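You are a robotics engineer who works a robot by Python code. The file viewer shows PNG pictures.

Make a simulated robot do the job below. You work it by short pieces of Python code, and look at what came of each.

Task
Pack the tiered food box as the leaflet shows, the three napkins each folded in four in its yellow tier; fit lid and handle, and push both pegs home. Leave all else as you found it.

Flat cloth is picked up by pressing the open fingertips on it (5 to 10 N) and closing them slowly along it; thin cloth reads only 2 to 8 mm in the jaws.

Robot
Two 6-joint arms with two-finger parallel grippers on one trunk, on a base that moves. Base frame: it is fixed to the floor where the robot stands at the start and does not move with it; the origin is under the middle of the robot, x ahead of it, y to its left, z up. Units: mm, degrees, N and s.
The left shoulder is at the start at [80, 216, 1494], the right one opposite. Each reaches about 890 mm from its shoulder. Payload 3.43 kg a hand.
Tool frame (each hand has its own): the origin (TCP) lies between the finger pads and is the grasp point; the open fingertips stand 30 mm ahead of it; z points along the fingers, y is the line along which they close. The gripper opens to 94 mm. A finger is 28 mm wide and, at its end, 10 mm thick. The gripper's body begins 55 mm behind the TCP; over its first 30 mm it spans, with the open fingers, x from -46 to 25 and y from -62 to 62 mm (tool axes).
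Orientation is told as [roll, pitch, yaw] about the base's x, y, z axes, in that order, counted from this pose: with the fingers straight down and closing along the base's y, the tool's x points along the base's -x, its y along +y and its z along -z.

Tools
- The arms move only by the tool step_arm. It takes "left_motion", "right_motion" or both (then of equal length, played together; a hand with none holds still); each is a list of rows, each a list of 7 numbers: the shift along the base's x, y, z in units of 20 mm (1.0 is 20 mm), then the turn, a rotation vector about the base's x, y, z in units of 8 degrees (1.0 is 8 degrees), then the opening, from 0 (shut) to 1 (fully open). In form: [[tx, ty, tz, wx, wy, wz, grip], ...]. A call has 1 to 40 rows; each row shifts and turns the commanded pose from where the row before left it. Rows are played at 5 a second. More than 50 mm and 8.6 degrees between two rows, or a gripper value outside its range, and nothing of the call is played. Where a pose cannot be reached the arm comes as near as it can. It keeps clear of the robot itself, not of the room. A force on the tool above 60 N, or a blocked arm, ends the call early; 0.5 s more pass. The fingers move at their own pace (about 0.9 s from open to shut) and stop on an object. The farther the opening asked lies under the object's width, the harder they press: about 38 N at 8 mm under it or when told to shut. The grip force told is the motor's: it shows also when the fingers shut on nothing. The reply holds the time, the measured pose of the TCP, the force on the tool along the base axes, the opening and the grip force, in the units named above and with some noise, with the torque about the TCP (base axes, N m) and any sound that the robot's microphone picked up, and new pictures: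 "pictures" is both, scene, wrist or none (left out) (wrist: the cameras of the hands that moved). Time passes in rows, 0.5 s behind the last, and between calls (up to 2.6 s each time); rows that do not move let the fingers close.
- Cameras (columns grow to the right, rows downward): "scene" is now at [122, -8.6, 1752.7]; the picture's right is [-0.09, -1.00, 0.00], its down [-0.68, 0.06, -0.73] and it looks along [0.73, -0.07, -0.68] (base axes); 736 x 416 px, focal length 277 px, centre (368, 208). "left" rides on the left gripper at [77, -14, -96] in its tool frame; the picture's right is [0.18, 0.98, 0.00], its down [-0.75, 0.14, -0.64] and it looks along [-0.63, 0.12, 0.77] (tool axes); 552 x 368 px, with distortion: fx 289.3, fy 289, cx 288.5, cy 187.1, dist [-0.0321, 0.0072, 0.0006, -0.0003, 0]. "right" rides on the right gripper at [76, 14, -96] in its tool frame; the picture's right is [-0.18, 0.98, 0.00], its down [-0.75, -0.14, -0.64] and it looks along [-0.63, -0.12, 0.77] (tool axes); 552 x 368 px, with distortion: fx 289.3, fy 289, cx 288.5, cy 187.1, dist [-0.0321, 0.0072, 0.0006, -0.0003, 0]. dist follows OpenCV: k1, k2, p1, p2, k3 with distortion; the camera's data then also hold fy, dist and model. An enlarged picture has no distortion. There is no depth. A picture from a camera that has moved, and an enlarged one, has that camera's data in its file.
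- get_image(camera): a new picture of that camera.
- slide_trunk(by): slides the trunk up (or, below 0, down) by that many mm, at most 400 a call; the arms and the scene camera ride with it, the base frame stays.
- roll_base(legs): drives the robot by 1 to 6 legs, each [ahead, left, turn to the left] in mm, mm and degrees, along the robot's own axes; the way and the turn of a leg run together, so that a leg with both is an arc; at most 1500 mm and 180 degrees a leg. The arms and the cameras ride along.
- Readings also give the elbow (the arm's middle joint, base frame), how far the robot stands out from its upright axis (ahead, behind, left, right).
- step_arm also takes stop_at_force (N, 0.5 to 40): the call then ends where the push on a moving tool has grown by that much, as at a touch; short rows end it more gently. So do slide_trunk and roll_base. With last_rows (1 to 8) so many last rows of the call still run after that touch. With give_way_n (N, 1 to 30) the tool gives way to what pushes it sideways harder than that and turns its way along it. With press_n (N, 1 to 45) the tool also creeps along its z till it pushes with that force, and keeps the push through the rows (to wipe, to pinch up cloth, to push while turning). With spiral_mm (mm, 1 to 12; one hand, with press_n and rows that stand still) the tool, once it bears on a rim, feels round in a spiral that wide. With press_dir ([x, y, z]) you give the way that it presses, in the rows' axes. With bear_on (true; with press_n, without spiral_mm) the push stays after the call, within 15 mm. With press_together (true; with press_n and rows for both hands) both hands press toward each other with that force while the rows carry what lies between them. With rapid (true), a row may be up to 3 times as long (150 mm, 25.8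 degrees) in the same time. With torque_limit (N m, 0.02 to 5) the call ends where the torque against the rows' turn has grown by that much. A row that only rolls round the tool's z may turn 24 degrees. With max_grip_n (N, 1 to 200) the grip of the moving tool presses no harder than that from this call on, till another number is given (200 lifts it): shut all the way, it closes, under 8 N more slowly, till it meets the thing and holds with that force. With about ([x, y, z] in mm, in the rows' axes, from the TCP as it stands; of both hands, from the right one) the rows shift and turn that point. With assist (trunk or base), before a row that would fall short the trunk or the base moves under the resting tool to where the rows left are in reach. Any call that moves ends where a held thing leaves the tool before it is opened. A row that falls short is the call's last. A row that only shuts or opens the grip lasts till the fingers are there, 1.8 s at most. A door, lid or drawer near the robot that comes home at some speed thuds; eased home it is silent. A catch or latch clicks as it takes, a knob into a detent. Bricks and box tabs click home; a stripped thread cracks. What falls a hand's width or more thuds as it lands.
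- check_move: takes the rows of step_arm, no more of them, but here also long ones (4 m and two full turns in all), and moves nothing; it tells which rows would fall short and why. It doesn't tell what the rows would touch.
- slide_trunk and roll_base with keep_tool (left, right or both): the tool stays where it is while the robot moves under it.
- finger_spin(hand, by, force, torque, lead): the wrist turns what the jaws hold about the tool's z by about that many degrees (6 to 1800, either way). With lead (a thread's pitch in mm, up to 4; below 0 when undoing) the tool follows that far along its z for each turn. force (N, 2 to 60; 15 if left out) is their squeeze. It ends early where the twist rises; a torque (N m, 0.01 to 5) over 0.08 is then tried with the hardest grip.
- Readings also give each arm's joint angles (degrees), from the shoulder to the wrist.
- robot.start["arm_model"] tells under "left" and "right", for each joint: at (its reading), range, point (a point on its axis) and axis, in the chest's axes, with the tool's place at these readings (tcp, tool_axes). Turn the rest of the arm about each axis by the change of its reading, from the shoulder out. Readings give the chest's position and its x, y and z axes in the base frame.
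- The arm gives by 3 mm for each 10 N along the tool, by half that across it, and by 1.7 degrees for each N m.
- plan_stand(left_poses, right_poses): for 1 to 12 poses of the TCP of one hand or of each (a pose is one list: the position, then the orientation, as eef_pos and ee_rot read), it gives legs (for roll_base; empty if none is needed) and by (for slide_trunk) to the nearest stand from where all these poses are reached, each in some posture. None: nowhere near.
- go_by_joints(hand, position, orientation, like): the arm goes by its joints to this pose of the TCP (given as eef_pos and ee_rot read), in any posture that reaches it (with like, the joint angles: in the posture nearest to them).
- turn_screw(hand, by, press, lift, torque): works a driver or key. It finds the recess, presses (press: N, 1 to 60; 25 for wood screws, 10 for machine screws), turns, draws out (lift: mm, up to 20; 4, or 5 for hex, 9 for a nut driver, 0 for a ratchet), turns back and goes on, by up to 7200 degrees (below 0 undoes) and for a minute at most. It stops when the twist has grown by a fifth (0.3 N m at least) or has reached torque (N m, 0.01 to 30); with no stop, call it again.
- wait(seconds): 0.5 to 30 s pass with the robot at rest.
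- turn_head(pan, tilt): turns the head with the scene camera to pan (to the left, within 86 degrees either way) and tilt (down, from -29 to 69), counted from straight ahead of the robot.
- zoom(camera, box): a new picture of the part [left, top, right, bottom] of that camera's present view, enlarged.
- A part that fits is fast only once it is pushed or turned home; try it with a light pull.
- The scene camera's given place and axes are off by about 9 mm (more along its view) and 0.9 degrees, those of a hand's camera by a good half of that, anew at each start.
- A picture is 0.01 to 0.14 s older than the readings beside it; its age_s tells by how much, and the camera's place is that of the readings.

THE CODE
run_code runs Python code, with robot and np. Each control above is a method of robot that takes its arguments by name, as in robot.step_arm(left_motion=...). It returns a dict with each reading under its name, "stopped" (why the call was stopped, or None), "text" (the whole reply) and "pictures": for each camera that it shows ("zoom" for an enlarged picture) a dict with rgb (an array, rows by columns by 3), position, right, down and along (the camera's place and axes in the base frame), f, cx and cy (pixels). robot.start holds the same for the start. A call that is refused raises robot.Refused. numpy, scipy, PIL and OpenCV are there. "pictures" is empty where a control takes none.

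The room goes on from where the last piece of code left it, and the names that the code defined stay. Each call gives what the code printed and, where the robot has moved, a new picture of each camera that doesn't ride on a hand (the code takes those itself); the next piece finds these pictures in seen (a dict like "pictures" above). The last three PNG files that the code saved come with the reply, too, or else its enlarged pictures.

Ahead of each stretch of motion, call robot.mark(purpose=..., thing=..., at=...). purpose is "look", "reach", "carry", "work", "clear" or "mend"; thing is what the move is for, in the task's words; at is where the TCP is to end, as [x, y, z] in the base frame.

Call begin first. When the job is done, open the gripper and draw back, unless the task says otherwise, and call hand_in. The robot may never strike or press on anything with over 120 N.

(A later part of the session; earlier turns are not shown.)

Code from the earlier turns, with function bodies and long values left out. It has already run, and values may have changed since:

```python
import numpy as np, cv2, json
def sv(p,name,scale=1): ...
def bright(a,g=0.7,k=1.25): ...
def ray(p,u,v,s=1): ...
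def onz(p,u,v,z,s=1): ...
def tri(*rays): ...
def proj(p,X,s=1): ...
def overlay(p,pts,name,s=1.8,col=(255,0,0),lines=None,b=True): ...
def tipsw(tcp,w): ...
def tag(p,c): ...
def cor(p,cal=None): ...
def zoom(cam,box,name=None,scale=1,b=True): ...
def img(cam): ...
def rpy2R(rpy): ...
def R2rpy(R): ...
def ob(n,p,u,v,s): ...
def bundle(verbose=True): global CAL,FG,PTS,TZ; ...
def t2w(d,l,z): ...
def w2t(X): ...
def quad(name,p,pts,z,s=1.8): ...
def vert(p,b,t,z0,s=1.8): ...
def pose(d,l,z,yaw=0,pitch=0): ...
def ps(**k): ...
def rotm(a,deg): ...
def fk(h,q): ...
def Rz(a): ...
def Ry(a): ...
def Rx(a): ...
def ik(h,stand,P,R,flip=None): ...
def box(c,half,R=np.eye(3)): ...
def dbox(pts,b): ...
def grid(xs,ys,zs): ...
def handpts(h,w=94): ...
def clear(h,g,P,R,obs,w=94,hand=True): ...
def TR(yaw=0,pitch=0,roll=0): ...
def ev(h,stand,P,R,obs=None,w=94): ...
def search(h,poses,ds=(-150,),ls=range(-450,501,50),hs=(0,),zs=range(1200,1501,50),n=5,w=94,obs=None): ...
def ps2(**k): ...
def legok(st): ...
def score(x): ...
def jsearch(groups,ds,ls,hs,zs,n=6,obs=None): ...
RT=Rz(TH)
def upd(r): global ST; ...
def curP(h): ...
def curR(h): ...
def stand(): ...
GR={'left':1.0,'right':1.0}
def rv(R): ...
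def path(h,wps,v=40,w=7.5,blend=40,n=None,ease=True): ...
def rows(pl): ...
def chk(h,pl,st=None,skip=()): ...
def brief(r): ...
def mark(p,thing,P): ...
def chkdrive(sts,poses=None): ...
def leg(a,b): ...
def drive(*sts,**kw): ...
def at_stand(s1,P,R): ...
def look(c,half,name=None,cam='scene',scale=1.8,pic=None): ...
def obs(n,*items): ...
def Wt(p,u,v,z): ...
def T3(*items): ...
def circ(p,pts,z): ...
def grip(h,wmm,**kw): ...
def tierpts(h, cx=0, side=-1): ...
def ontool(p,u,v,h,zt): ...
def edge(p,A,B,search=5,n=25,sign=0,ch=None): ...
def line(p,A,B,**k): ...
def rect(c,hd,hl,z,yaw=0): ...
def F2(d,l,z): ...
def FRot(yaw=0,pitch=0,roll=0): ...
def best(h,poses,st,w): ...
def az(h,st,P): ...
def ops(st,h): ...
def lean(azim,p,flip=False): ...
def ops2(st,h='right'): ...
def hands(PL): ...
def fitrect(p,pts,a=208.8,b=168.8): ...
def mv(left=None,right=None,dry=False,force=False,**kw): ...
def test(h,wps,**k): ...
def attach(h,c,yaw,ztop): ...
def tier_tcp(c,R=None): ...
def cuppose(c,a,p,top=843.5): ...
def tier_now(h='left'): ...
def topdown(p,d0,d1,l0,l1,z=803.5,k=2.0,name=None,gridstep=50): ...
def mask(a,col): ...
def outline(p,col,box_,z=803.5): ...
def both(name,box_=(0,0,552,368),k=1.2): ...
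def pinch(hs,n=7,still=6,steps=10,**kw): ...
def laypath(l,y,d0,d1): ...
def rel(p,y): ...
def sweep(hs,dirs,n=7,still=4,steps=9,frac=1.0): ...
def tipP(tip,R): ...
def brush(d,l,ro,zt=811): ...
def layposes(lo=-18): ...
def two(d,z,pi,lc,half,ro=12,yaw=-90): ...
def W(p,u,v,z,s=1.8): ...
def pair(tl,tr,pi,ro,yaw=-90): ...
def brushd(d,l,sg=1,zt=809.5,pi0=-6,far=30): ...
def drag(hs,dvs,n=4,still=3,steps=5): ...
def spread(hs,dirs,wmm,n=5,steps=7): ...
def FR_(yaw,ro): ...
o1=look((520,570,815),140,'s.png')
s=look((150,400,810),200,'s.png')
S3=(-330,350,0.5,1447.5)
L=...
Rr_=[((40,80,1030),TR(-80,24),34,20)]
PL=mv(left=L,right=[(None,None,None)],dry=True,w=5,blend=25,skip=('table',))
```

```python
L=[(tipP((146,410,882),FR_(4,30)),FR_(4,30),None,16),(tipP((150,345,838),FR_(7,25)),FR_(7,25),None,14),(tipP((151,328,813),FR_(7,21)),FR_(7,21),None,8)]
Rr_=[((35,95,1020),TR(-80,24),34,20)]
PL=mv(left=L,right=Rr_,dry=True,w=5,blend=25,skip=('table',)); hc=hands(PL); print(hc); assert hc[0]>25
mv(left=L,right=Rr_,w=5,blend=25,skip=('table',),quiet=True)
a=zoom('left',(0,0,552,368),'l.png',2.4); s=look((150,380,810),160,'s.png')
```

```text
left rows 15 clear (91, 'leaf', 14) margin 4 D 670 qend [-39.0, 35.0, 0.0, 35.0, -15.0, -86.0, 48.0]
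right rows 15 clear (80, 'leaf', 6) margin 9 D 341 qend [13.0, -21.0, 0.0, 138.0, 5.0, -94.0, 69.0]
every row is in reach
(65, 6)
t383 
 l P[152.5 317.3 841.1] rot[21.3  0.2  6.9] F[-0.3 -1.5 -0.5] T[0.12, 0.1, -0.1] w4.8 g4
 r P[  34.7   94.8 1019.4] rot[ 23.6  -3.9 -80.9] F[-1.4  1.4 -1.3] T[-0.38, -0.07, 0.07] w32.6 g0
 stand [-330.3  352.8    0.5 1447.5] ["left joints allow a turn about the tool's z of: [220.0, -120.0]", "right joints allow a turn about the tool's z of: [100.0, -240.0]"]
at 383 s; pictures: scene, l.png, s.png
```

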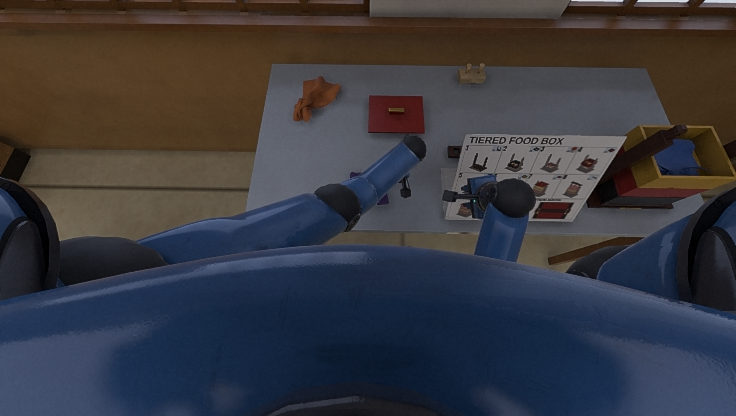

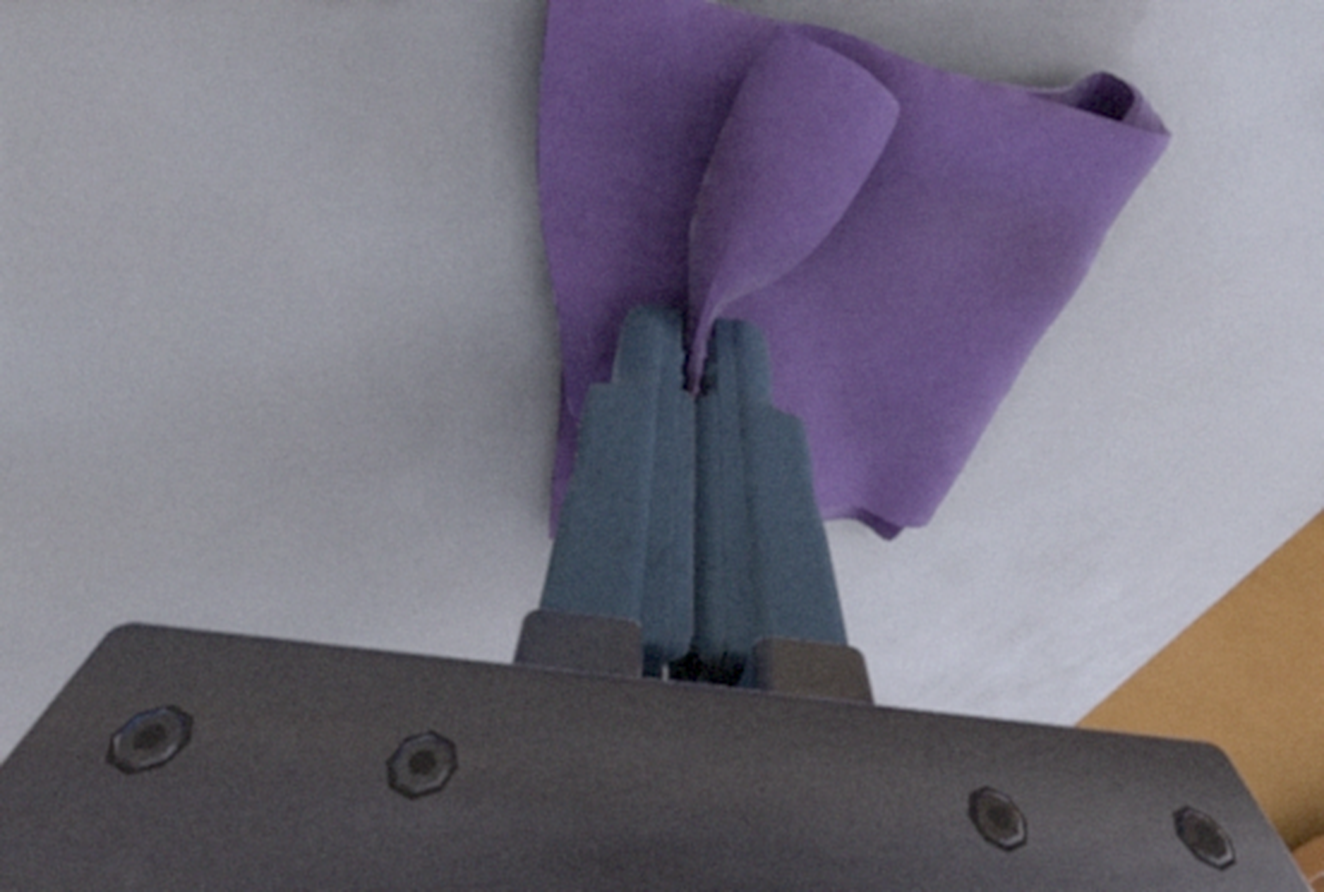

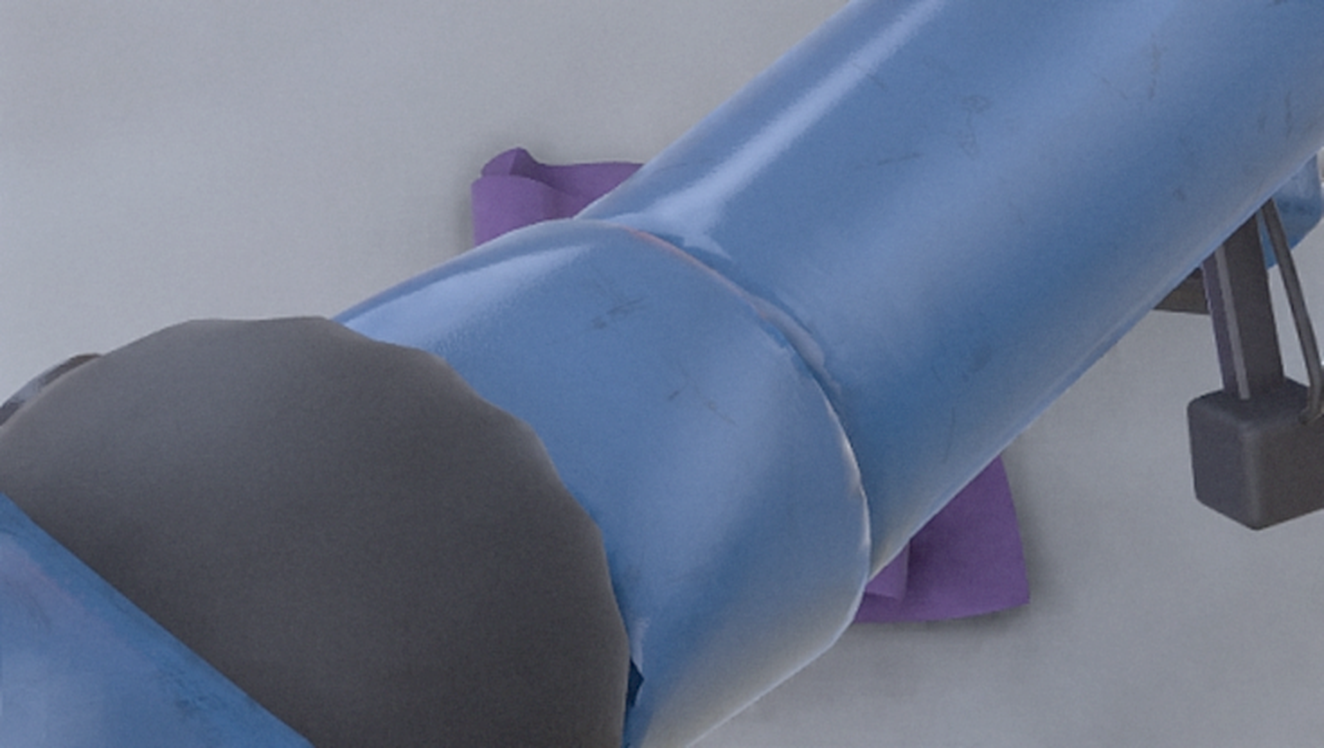

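```python
def brush2(d,l,yaw,ro,zt=810.5,far=46):
    e=Rz(yaw)@np.array([0,-1.,0]); T0=np.array([d,l,0.])
    return [(tipP(T0+2*e+[0,0,zt+2],FR_(yaw,ro*.9)),FR_(yaw,ro*.9),11,1.5),(tipP(T0+11*e+[0,0,zt+2],FR_(yaw,ro*.5)),FR_(yaw,ro*.5),21,4),(tipP(T0+far*e+[0,0,zt],FR_(yaw,0)),FR_(yaw,0),22,9),(T0+(far+2)*e+[0,0,872],FR_(yaw,0),26,14)]
L=brush2(151,328,7,21)+[((150,380,915),TR(0),30,22)]
mv(left=L,w=5,blend=6,skip=('table',))
a=zoom('left',(0,0,552,368),'l.png',2.4)
```

```text
left rows 14 clear (90, 'leaf', 0) margin 16 D 671 qend [-26.0, 14.0, 0.0, 85.0, 0.0, -99.0, 25.0]
t387 
 l P[149.5 380.1 914.9] rot[-0.5 -0.1  0.2] F[ 1.6  0.1 -0.5] T[-0.16, 0.35, -0.22] w30.0 g0
 r P[  34.7   94.9 1019.4] rot[ 23.6  -3.9 -80.9] F[-1.6  1.4 -1.1] T[-0.42, -0.05, 0.0] w32.6 g0
 stand [-330.4  352.9    0.5 1447.5] ["left joints allow a turn about the tool's z of: [190.0, -140.0]"]
at 387 s; pictures: scene, l.png
```

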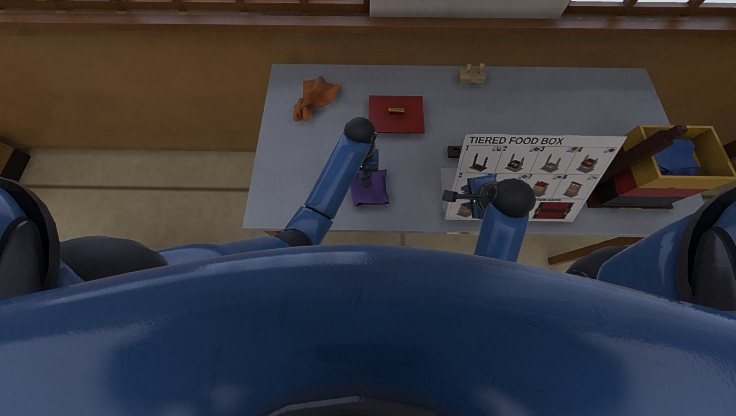

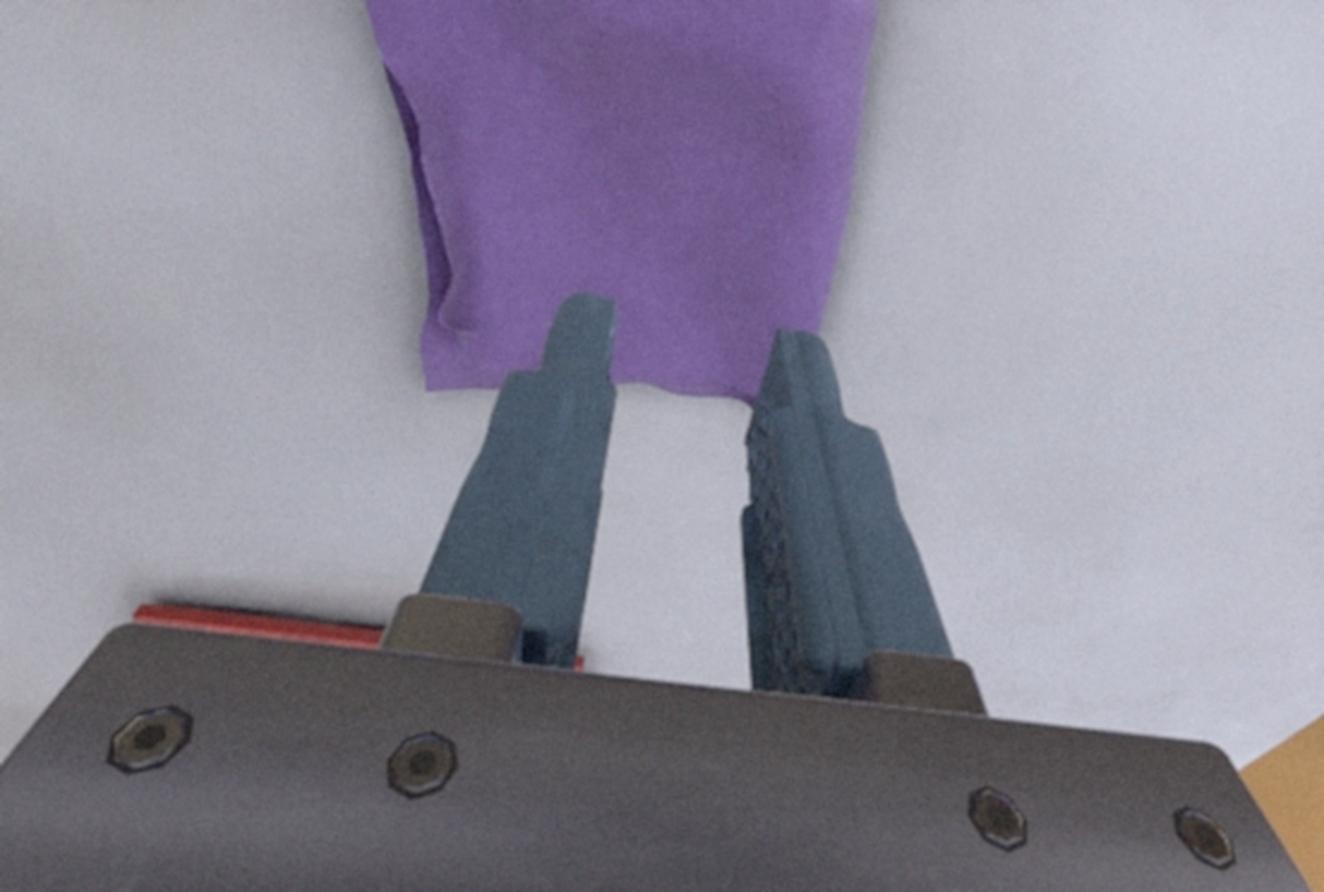

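```python
s=look((150,365,810),110,'s.png')
a1=zoom('left',(130,50,310,170),'l.png',2.4)
o2=look((490,590,815),190,'o.png')
```

```text
at 387 s; pictures: s.png, l.png, o.png
```

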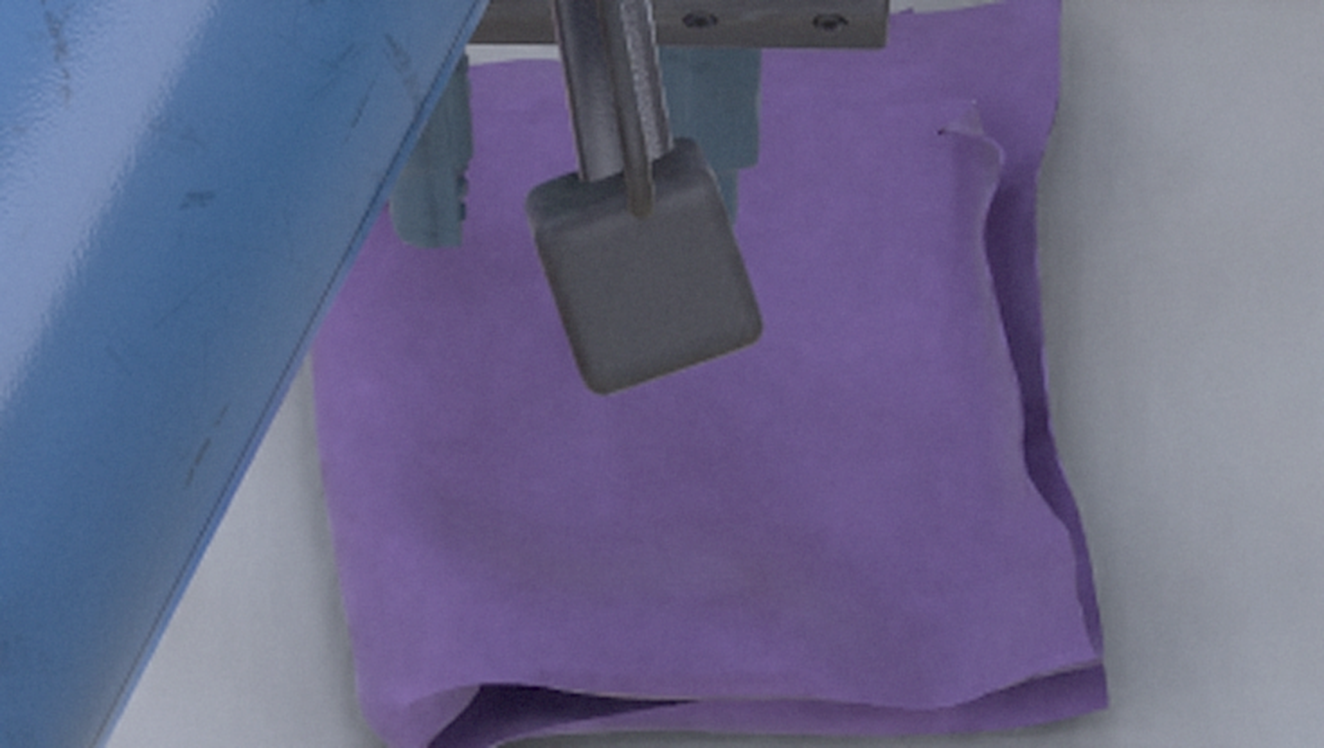

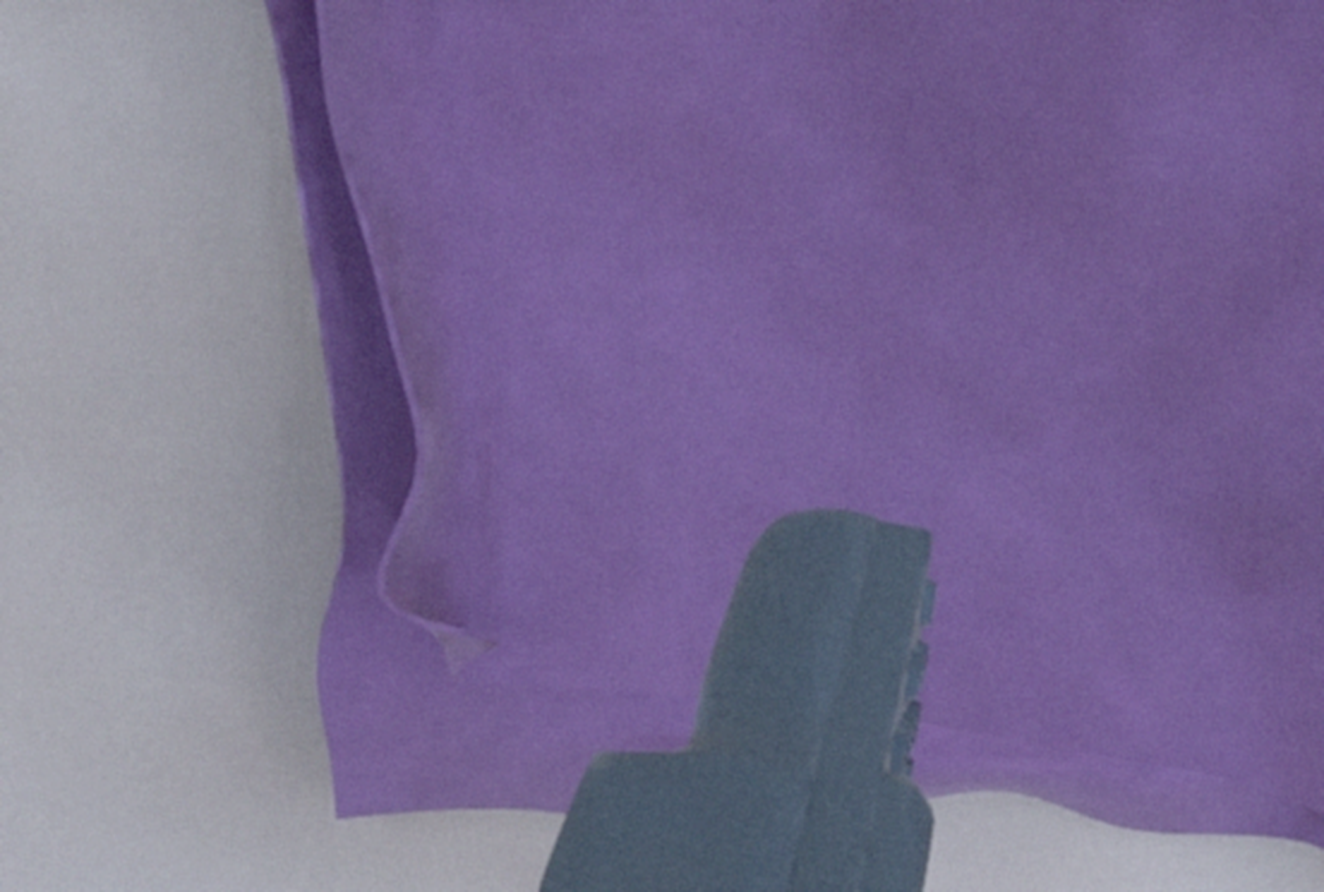

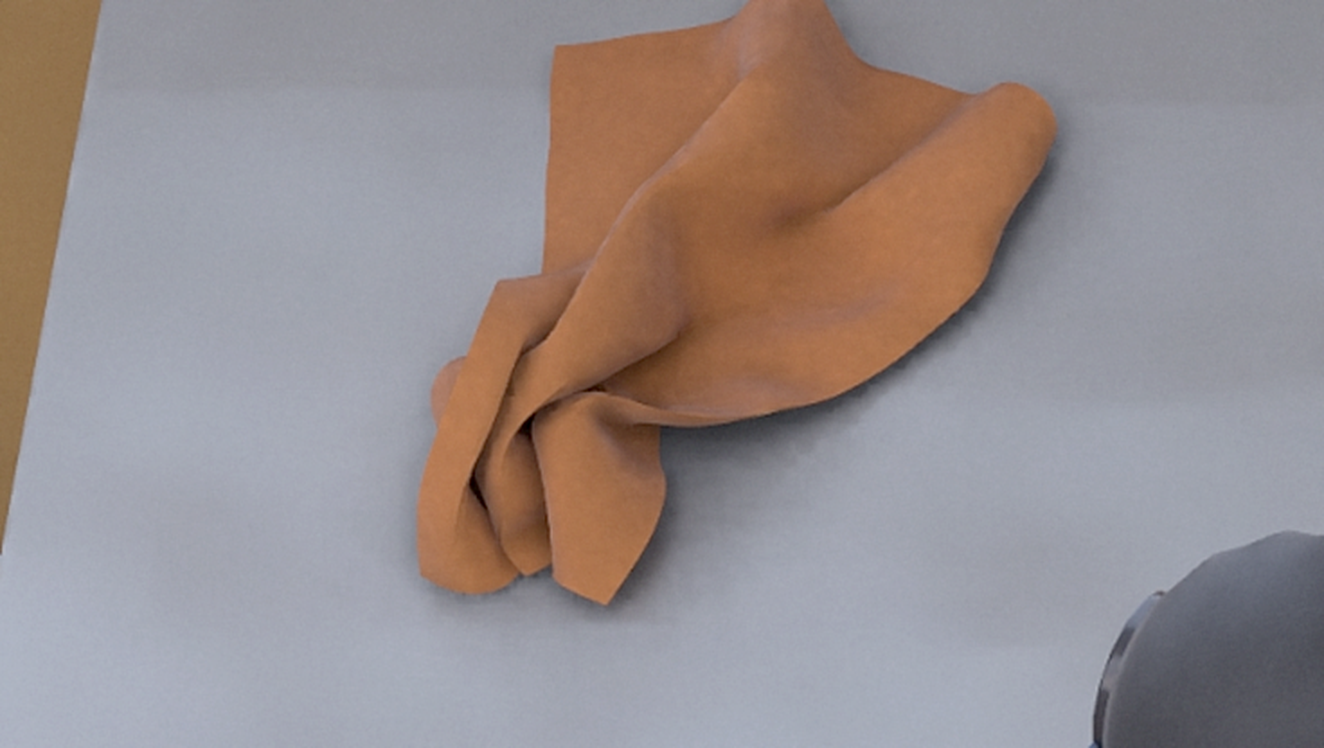

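```python
print(T3((o1,345,357),(o2,500,280)), Wt(o2,607,605,810),Wt(o2,607,605,825))
mark('reach','orange napkin',(500,660,860))
S4=(-262,535,0); print(legok(S4)); chkdrive([S4])
drive(S4)
o3=look((490,600,815),170,'o.png')
a=zoom('left',(0,0,552,368),'l.png',2.4)
```

```text
(array([499.9, 632. , 840.6]), [0.0, 0.0]) [414.  599.5 810. ] [402.6 595.2 825. ]
True
left drive clear (112, 'table', 0, np.float64(0.0)) ends [218.1 557.6 914.9] [-0.5 -0.1 -0.3]
right drive clear (81, 'leaf', 0, np.float64(0.29)) ends [ 100.6  273.5 1019.4] [ 23.6  -3.9 -81.4]
t388 
 l P[217.1 554.5 915.6] rot[-0.2 -0.2 -0.2] F[ 0.8  1.4 -0.9] T[-0.25, 0.26, -0.19] w30.0 g0
 r P[  99.6  270.2 1019. ] rot[ 23.7  -3.8 -81.4] F[-1.   1.6 -0.2] T[-0.23, -0.01, -0.04] w32.6 g0
 stand [-264.   529.8    0.1 1447.5]
at 388 s; pictures: scene, o.png, l.png
```

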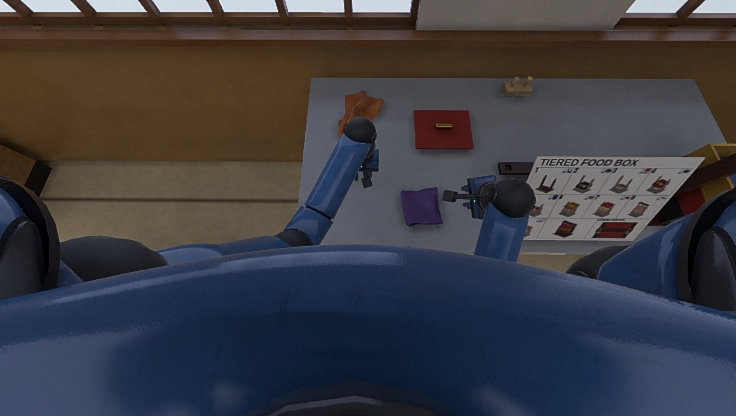

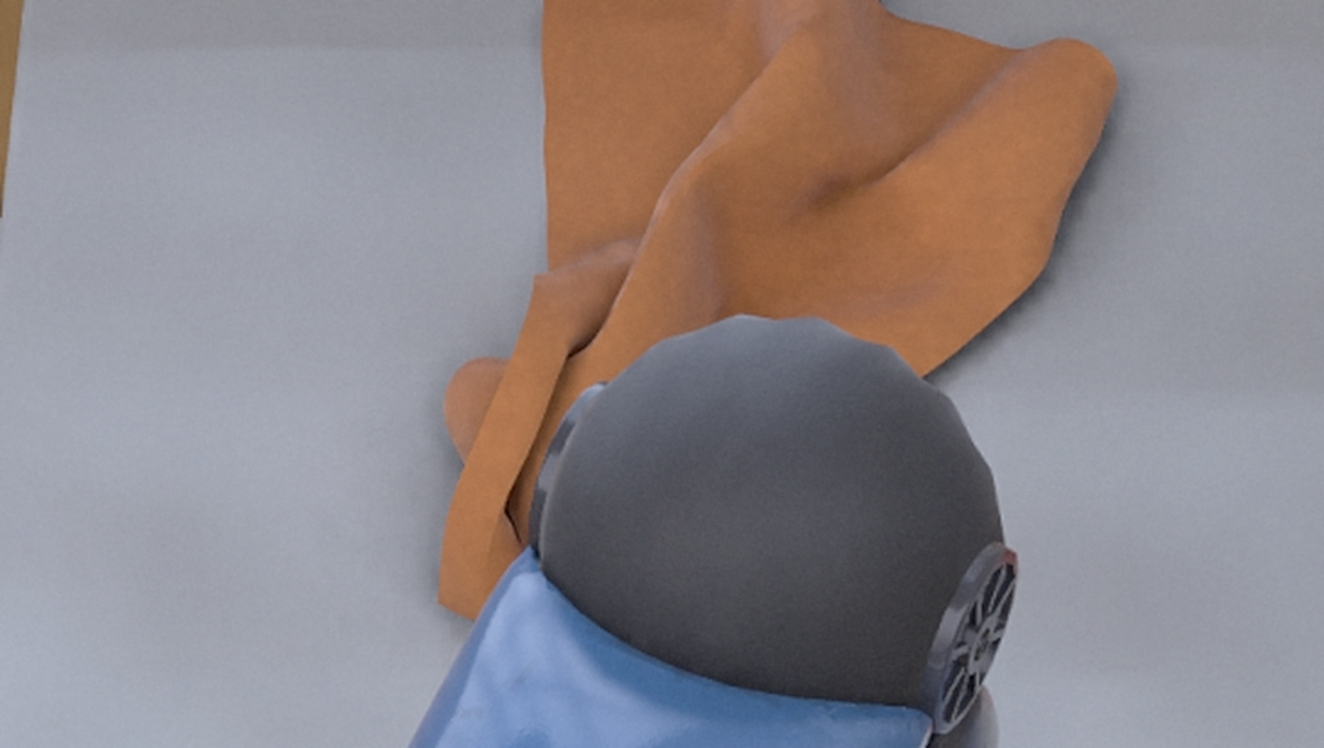

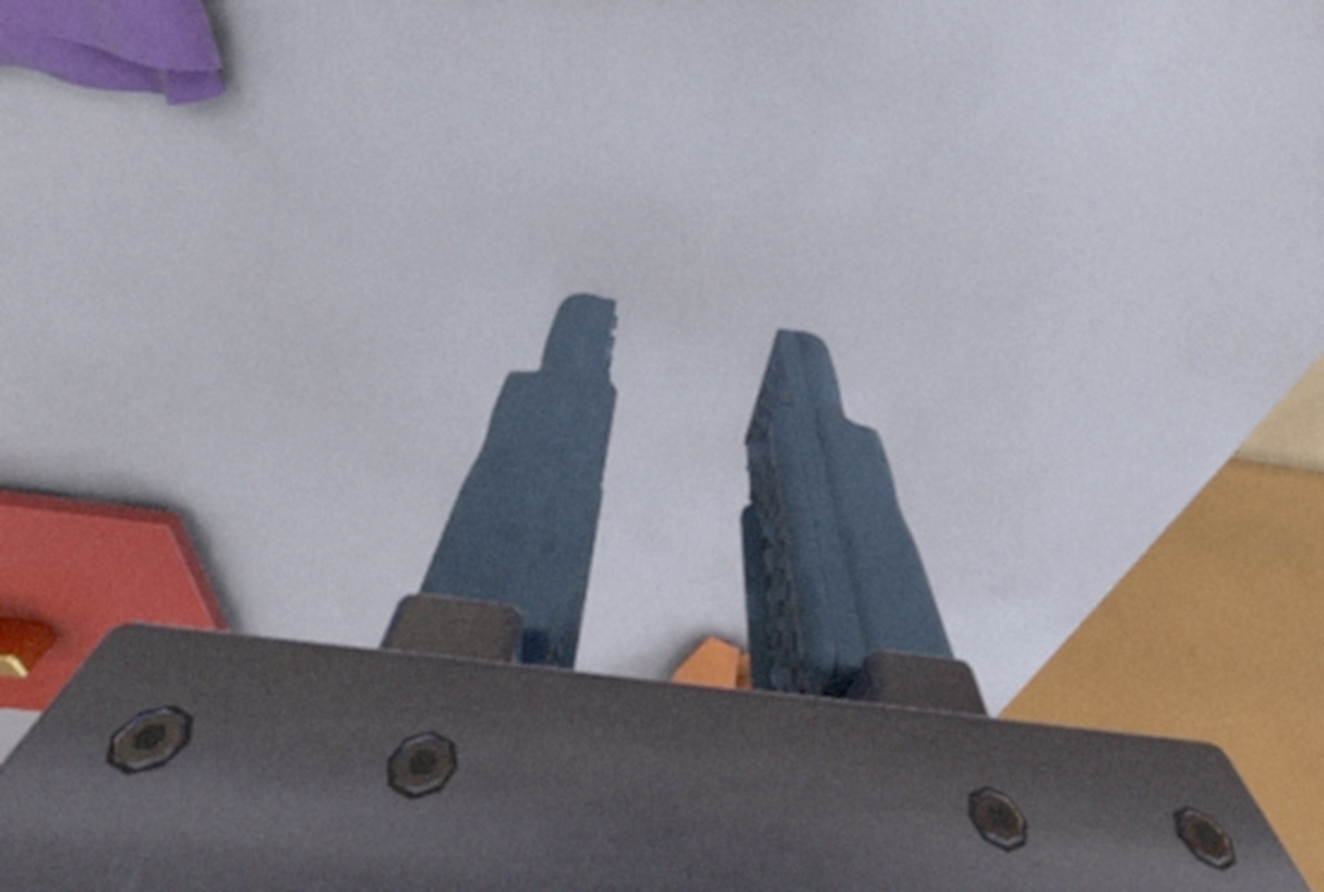

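```python
print(T3((o2,607,605),(a,711,637)))
R=TR(-90,42); L=[(tipP((375,612,880),R),R,30)]
mark('reach','orange napkin, near corner',tipP((440,603,815),R))
mv(left=L,w=8,skip=('table',))
a=zoom('left',(0,0,552,368),'l.png',2.4)
```

```text
(array([416.8, 600.8, 806.4]), [0.2, 0.2])
left rows 14 clear (387, 'leaf', 4) margin 16 D 578 qend [-18.0, 11.0, 0.0, 77.0, -16.0, -49.0, -65.0]
t392 
 l P[356.2 615.3 901.7] rot[ 42.    0.3 -89.9] F[-1.6 -0.2 -0.1] T[-0.14, -0.18, -0.17] w30.0 g0
 r P[ 100.8  274.1 1019.4] rot[ 23.6  -3.9 -81.3] F[-0.4  1.4 -0.7] T[-0.25, -0.08, 0.02] w32.6 g0
 stand [-262.2  534.7    0.1 1447.5] ["left joints allow a turn about the tool's z of: [100.0, -230.0]"]
at 392 s; pictures: scene, l.png
```

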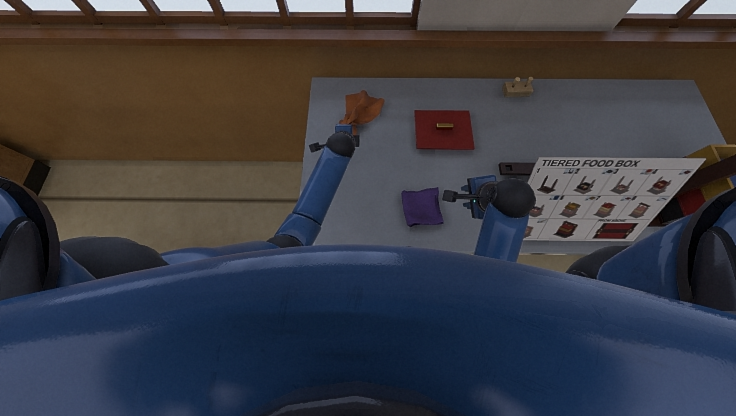

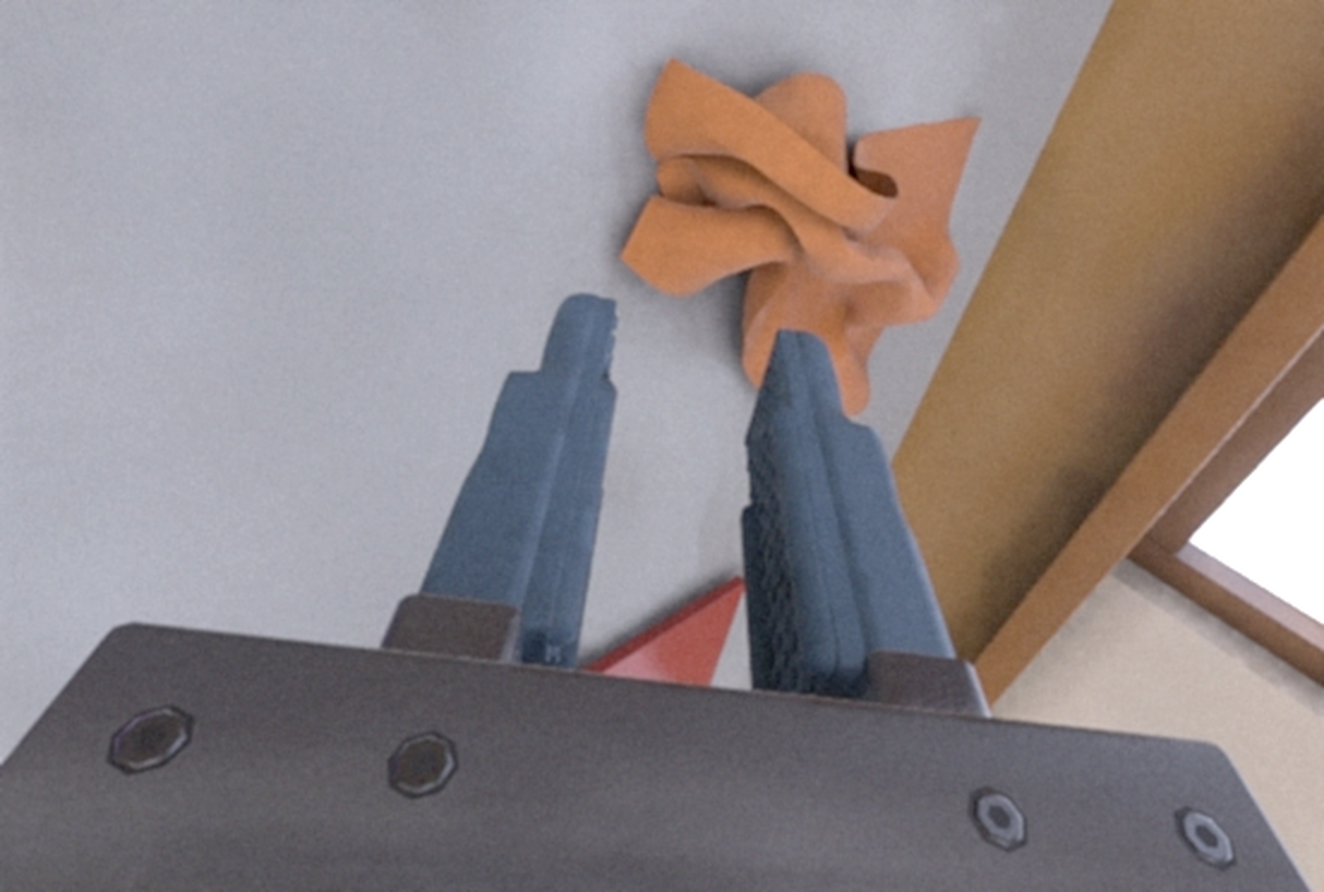

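```python
a1=zoom('left',(245,10,425,130),'l.png',2.4)
for nm,u,v in [('C',(607,605),(621,257)),('C2',(555,578),(651,196)),('Lft',(420,575),(671,59)),('B',(500,280),(897,196)),('A',(555,45),(981,118)),('mid',(527,575),(662,160)),('Cr',(665,490),(675,296))]:
    print(nm,T3((o2,*u),(a,*v)))
```

```text
C (array([418.5, 601.1, 804.4]), [0.1, 0.1])
C2 (array([430.1, 617.9, 801. ]), [0.3, 0.3])
Lft (array([428.8, 655.9, 802.6]), [0.2, 0.2])
B (array([494. , 629.7, 847.1]), [0.2, 0.2])
A (array([622.5, 638. , 803.3]), [0.2, 0.2])
mid (array([434.5, 627.3, 797.6]), [1.0, 1.0])
Cr (array([446.7, 585.1, 810.4]), [5.3, 5.3])
at 392 s; pictures: l.png
```

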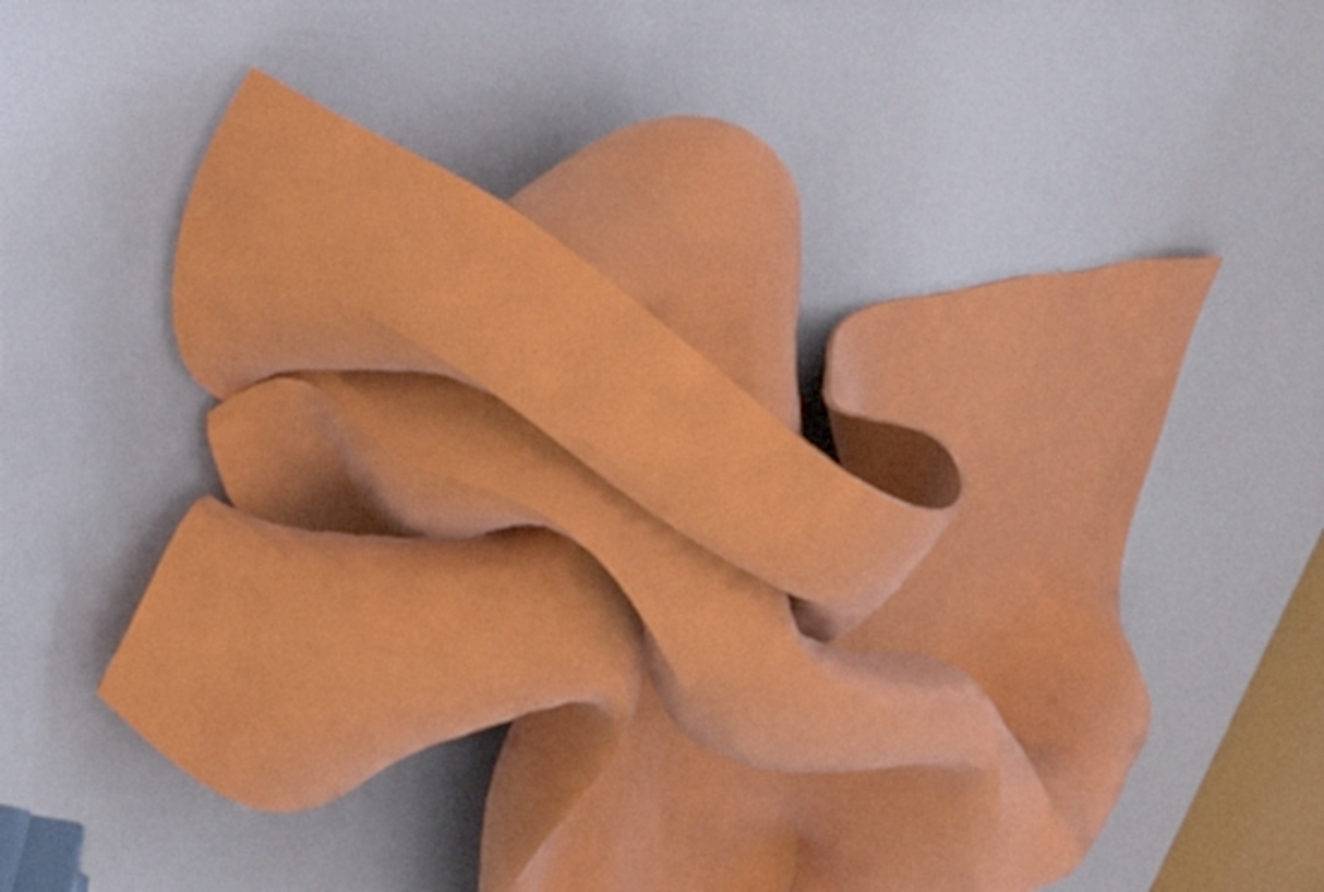

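```python
st=stand(); s_=(st[0],st[1],st[2],1310)
C=np.array([418.5,601.1,0]); ui=np.array([np.cos(np.radians(3)),np.sin(np.radians(3)),0]); R=Rz(-87)@TR(0,0,2.5)
print(ev('left',s_,C+18*ui+[0,0,832],R,w=44), ev('left',s_,curP('left'),curR('left'),w=30), ev('right',s_,curP('right')-[0,0,137],curR('right'),w=33))
r=upd(robot.slide_trunk(by=-137,keep_tool='left')); brief(r)
mv(left=[(C+10*ui+[0,0,885],Rz(-87)@TR(0,0,12),45),(C+15.5*ui+[0,0,866],R,45,12)],skip=('table',))
a=zoom('left',(130,40,430,240),'l.png',2.4)
```

```text
None {'q': [-19.0, 13.0, 0.0, 100.0, -13.0, -73.0, -72.0], 'm': 42, 'c': 77, 'k': 'table', 'D': 496} {'q': [13.0, -21.0, 0.0, 138.0, 5.0, -94.0, 69.0], 'm': 9, 'c': 65, 'k': 'table', 'D': 316}
t394 
 l P[356.2 615.1 901.8] rot[ 42.    0.2 -89.9] F[0.4 0.2 0.1] T[-0.16, 0.05, -0.26] w30.0 g0
 r P[101.3 273.7 882.4] rot[ 23.6  -3.9 -81.3] F[-0.3  0.3  1.8] T[-0.13, -0.01, 0.27] w32.6 g0
 stand [-262.   534.5    0.1 1310.1] 
left rows 8 clear (316, 'wall', 8) margin 26 D 670 qend [-14.0, 52.0, 0.0, 36.0, -1.0, -86.0, -73.0]
t397 
 l P[433.4 601.4 865.1] rot[  2.5  -0.1 -87. ] F[-0.   1.3  0. ] T[-0.15, 0.21, -0.32] w43.7 g0
 r P[101.3 273.7 882.2] rot[ 23.6  -3.9 -81.3] F[-0.5  0.1  1.8] T[-0.12, -0.03, 0.25] w32.6 g0
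 stand [-262.   534.5    0.1 1310.4] ["left joints allow a turn about the tool's z of: [100.0, -240.0]"]
at 397 s; pictures: scene, l.png
```

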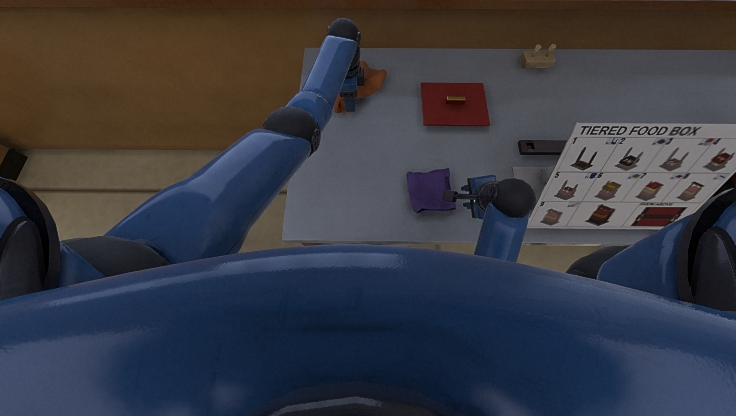

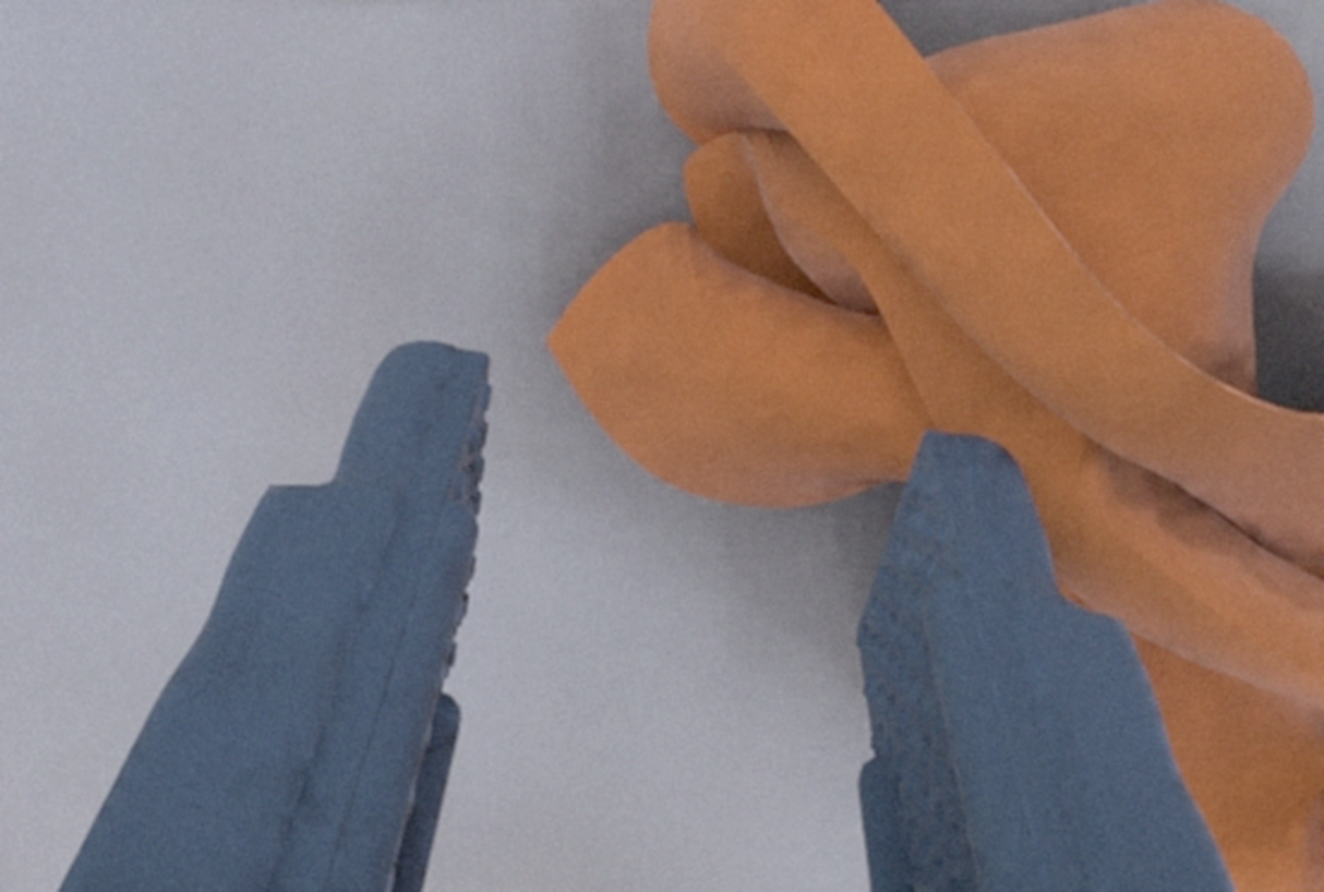

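```python
R=Rz(-87)@TR(0,0,3); P=C+14*ui+[0,-1.5,833]
L=[(P,R,45,7)]
rr=rows(path('left',L)); print(robot.check_move(left_motion=rr)['text'])
r=upd(robot.step_arm(left_motion=rr)); GR['left']=45/94; brief(r)
a=zoom('left',(130,40,430,240),'l.png',2.4)
```

```text
every row is in reach
t398 
 l P[432.5 600.4 834. ] rot[  3.   -0.1 -87. ] F[-0.5  1.1  0.2] T[-0.09, 0.06, -0.18] w43.7 g0
 r P[101.1 273.7 882.3] rot[ 23.6  -3.9 -81.3] F[-0.5  0.1  1.9] T[-0.11, -0.02, 0.26] w32.6 g0
 stand [-262.3  534.6    0.1 1310.4] ["left joints allow a turn about the tool's z of: [100.0, -240.0]"]
at 398 s; pictures: scene, l.png
```

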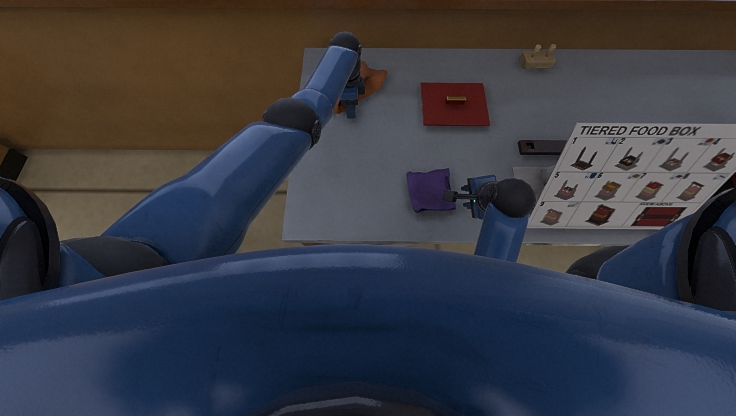

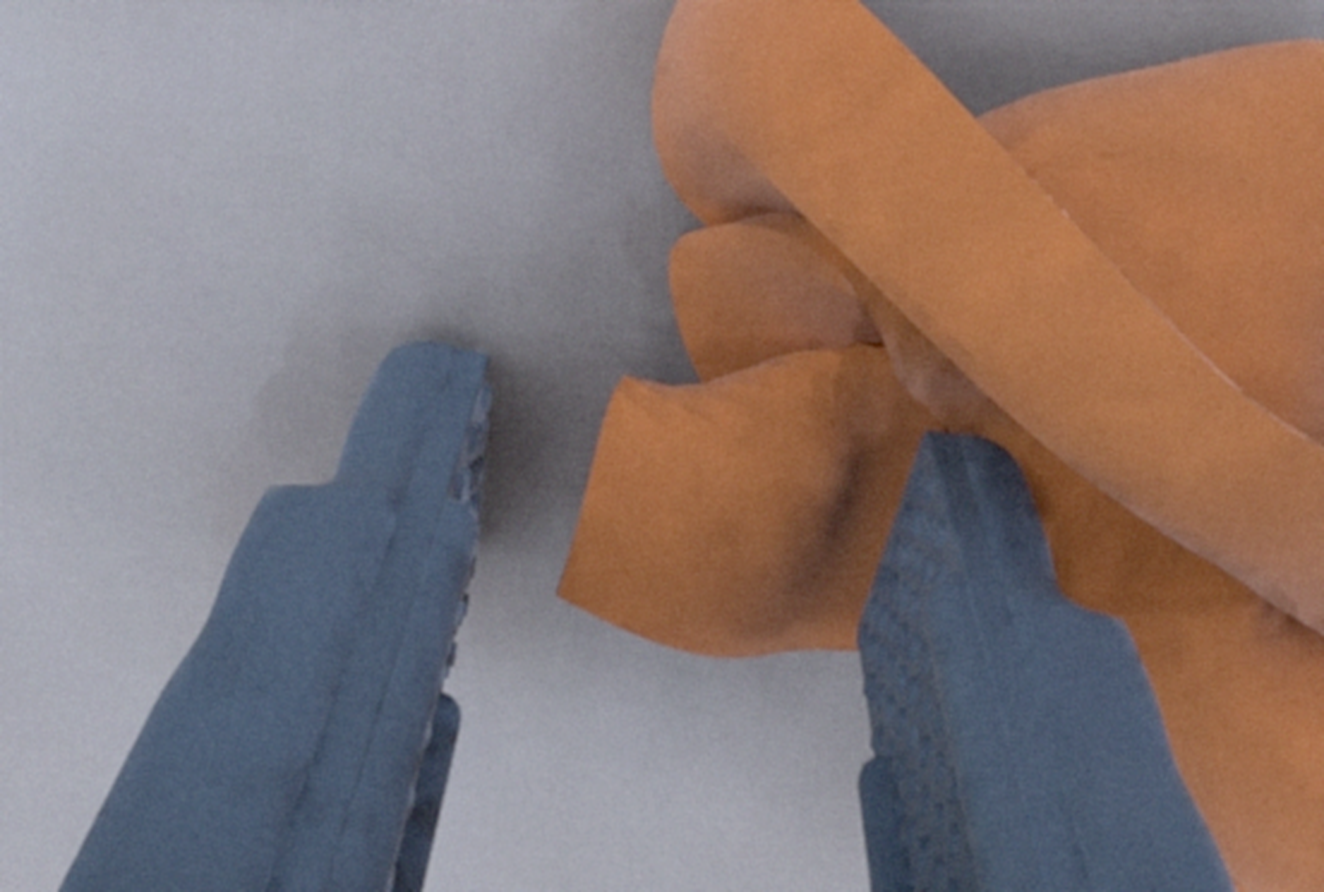

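```python
st_=RT@(ui*8+[0,0,0.5])/6/20
rr=[[*map(float,st_),0,0,0,float(g)] for g in np.linspace(GR['left'],0,7)[1:]]+[[0,0,0,0,0,0,0]]*3
print(robot.check_move(left_motion=rr)['text'])
r=upd(robot.step_arm(left_motion=rr)); GR['left']=0; brief(r)
mark('carry','orange napkin, lifted by its corner',(230,600,1200))
P=curP('left'); L=[(P+[-12,0,40],Rz(-87)@TR(0,0,10),None,12)]
r=upd(robot.step_arm(left_motion=rows(path('left',L)))); brief(r)
a=zoom('left',(130,40,430,240),'l.png',2.4)
```

```text
left hand would fall short: row 6 (row 6: the arm is stretched; short by 3.0 mm and 0.0 degrees; the last pose is in reach with the trunk moved by -50.0 mm; with assist the robot looks for a place from which the rows are in reach)
t400 
 l P[437.6 601.  834.8] rot[  3.   0. -87.] F[ 0.9  0.  -0.2] T[-0.09, 0.21, -0.26] w2.6 g19
 r P[101.2 273.6 881.9] rot[ 23.6  -3.9 -81.3] F[-0.4  0.2  1.5] T[-0.14, -0.03, 0.29] w32.6 g0
 stand [-262.2  534.5    0.1 1311.5] ['left hand out of reach, approached as far as the arm can: row 6 (row 6: the arm is stretched; short by 3.0 mm and 0.0 degrees)', "left joints allow a turn about the tool's z of: [100.0, -240.0]"]
t401 
 l P[424.9 601.6 874.2] rot[  9.7  -0.1 -87.1] F[ 1.   1.7 -0.4] T[-0.29, 0.09, -0.15] w2.6 g19
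 r P[101.3 273.7 882.2] rot[ 23.6  -3.9 -81.3] F[-0.   0.3  0.8] T[-0.2, -0.04, 0.21] w32.6 g0
 stand [-262.2  534.6    0.1 1310.7] ["left joints allow a turn about the tool's z of: [100.0, -240.0]"]
at 401 s; pictures: scene, l.png
```

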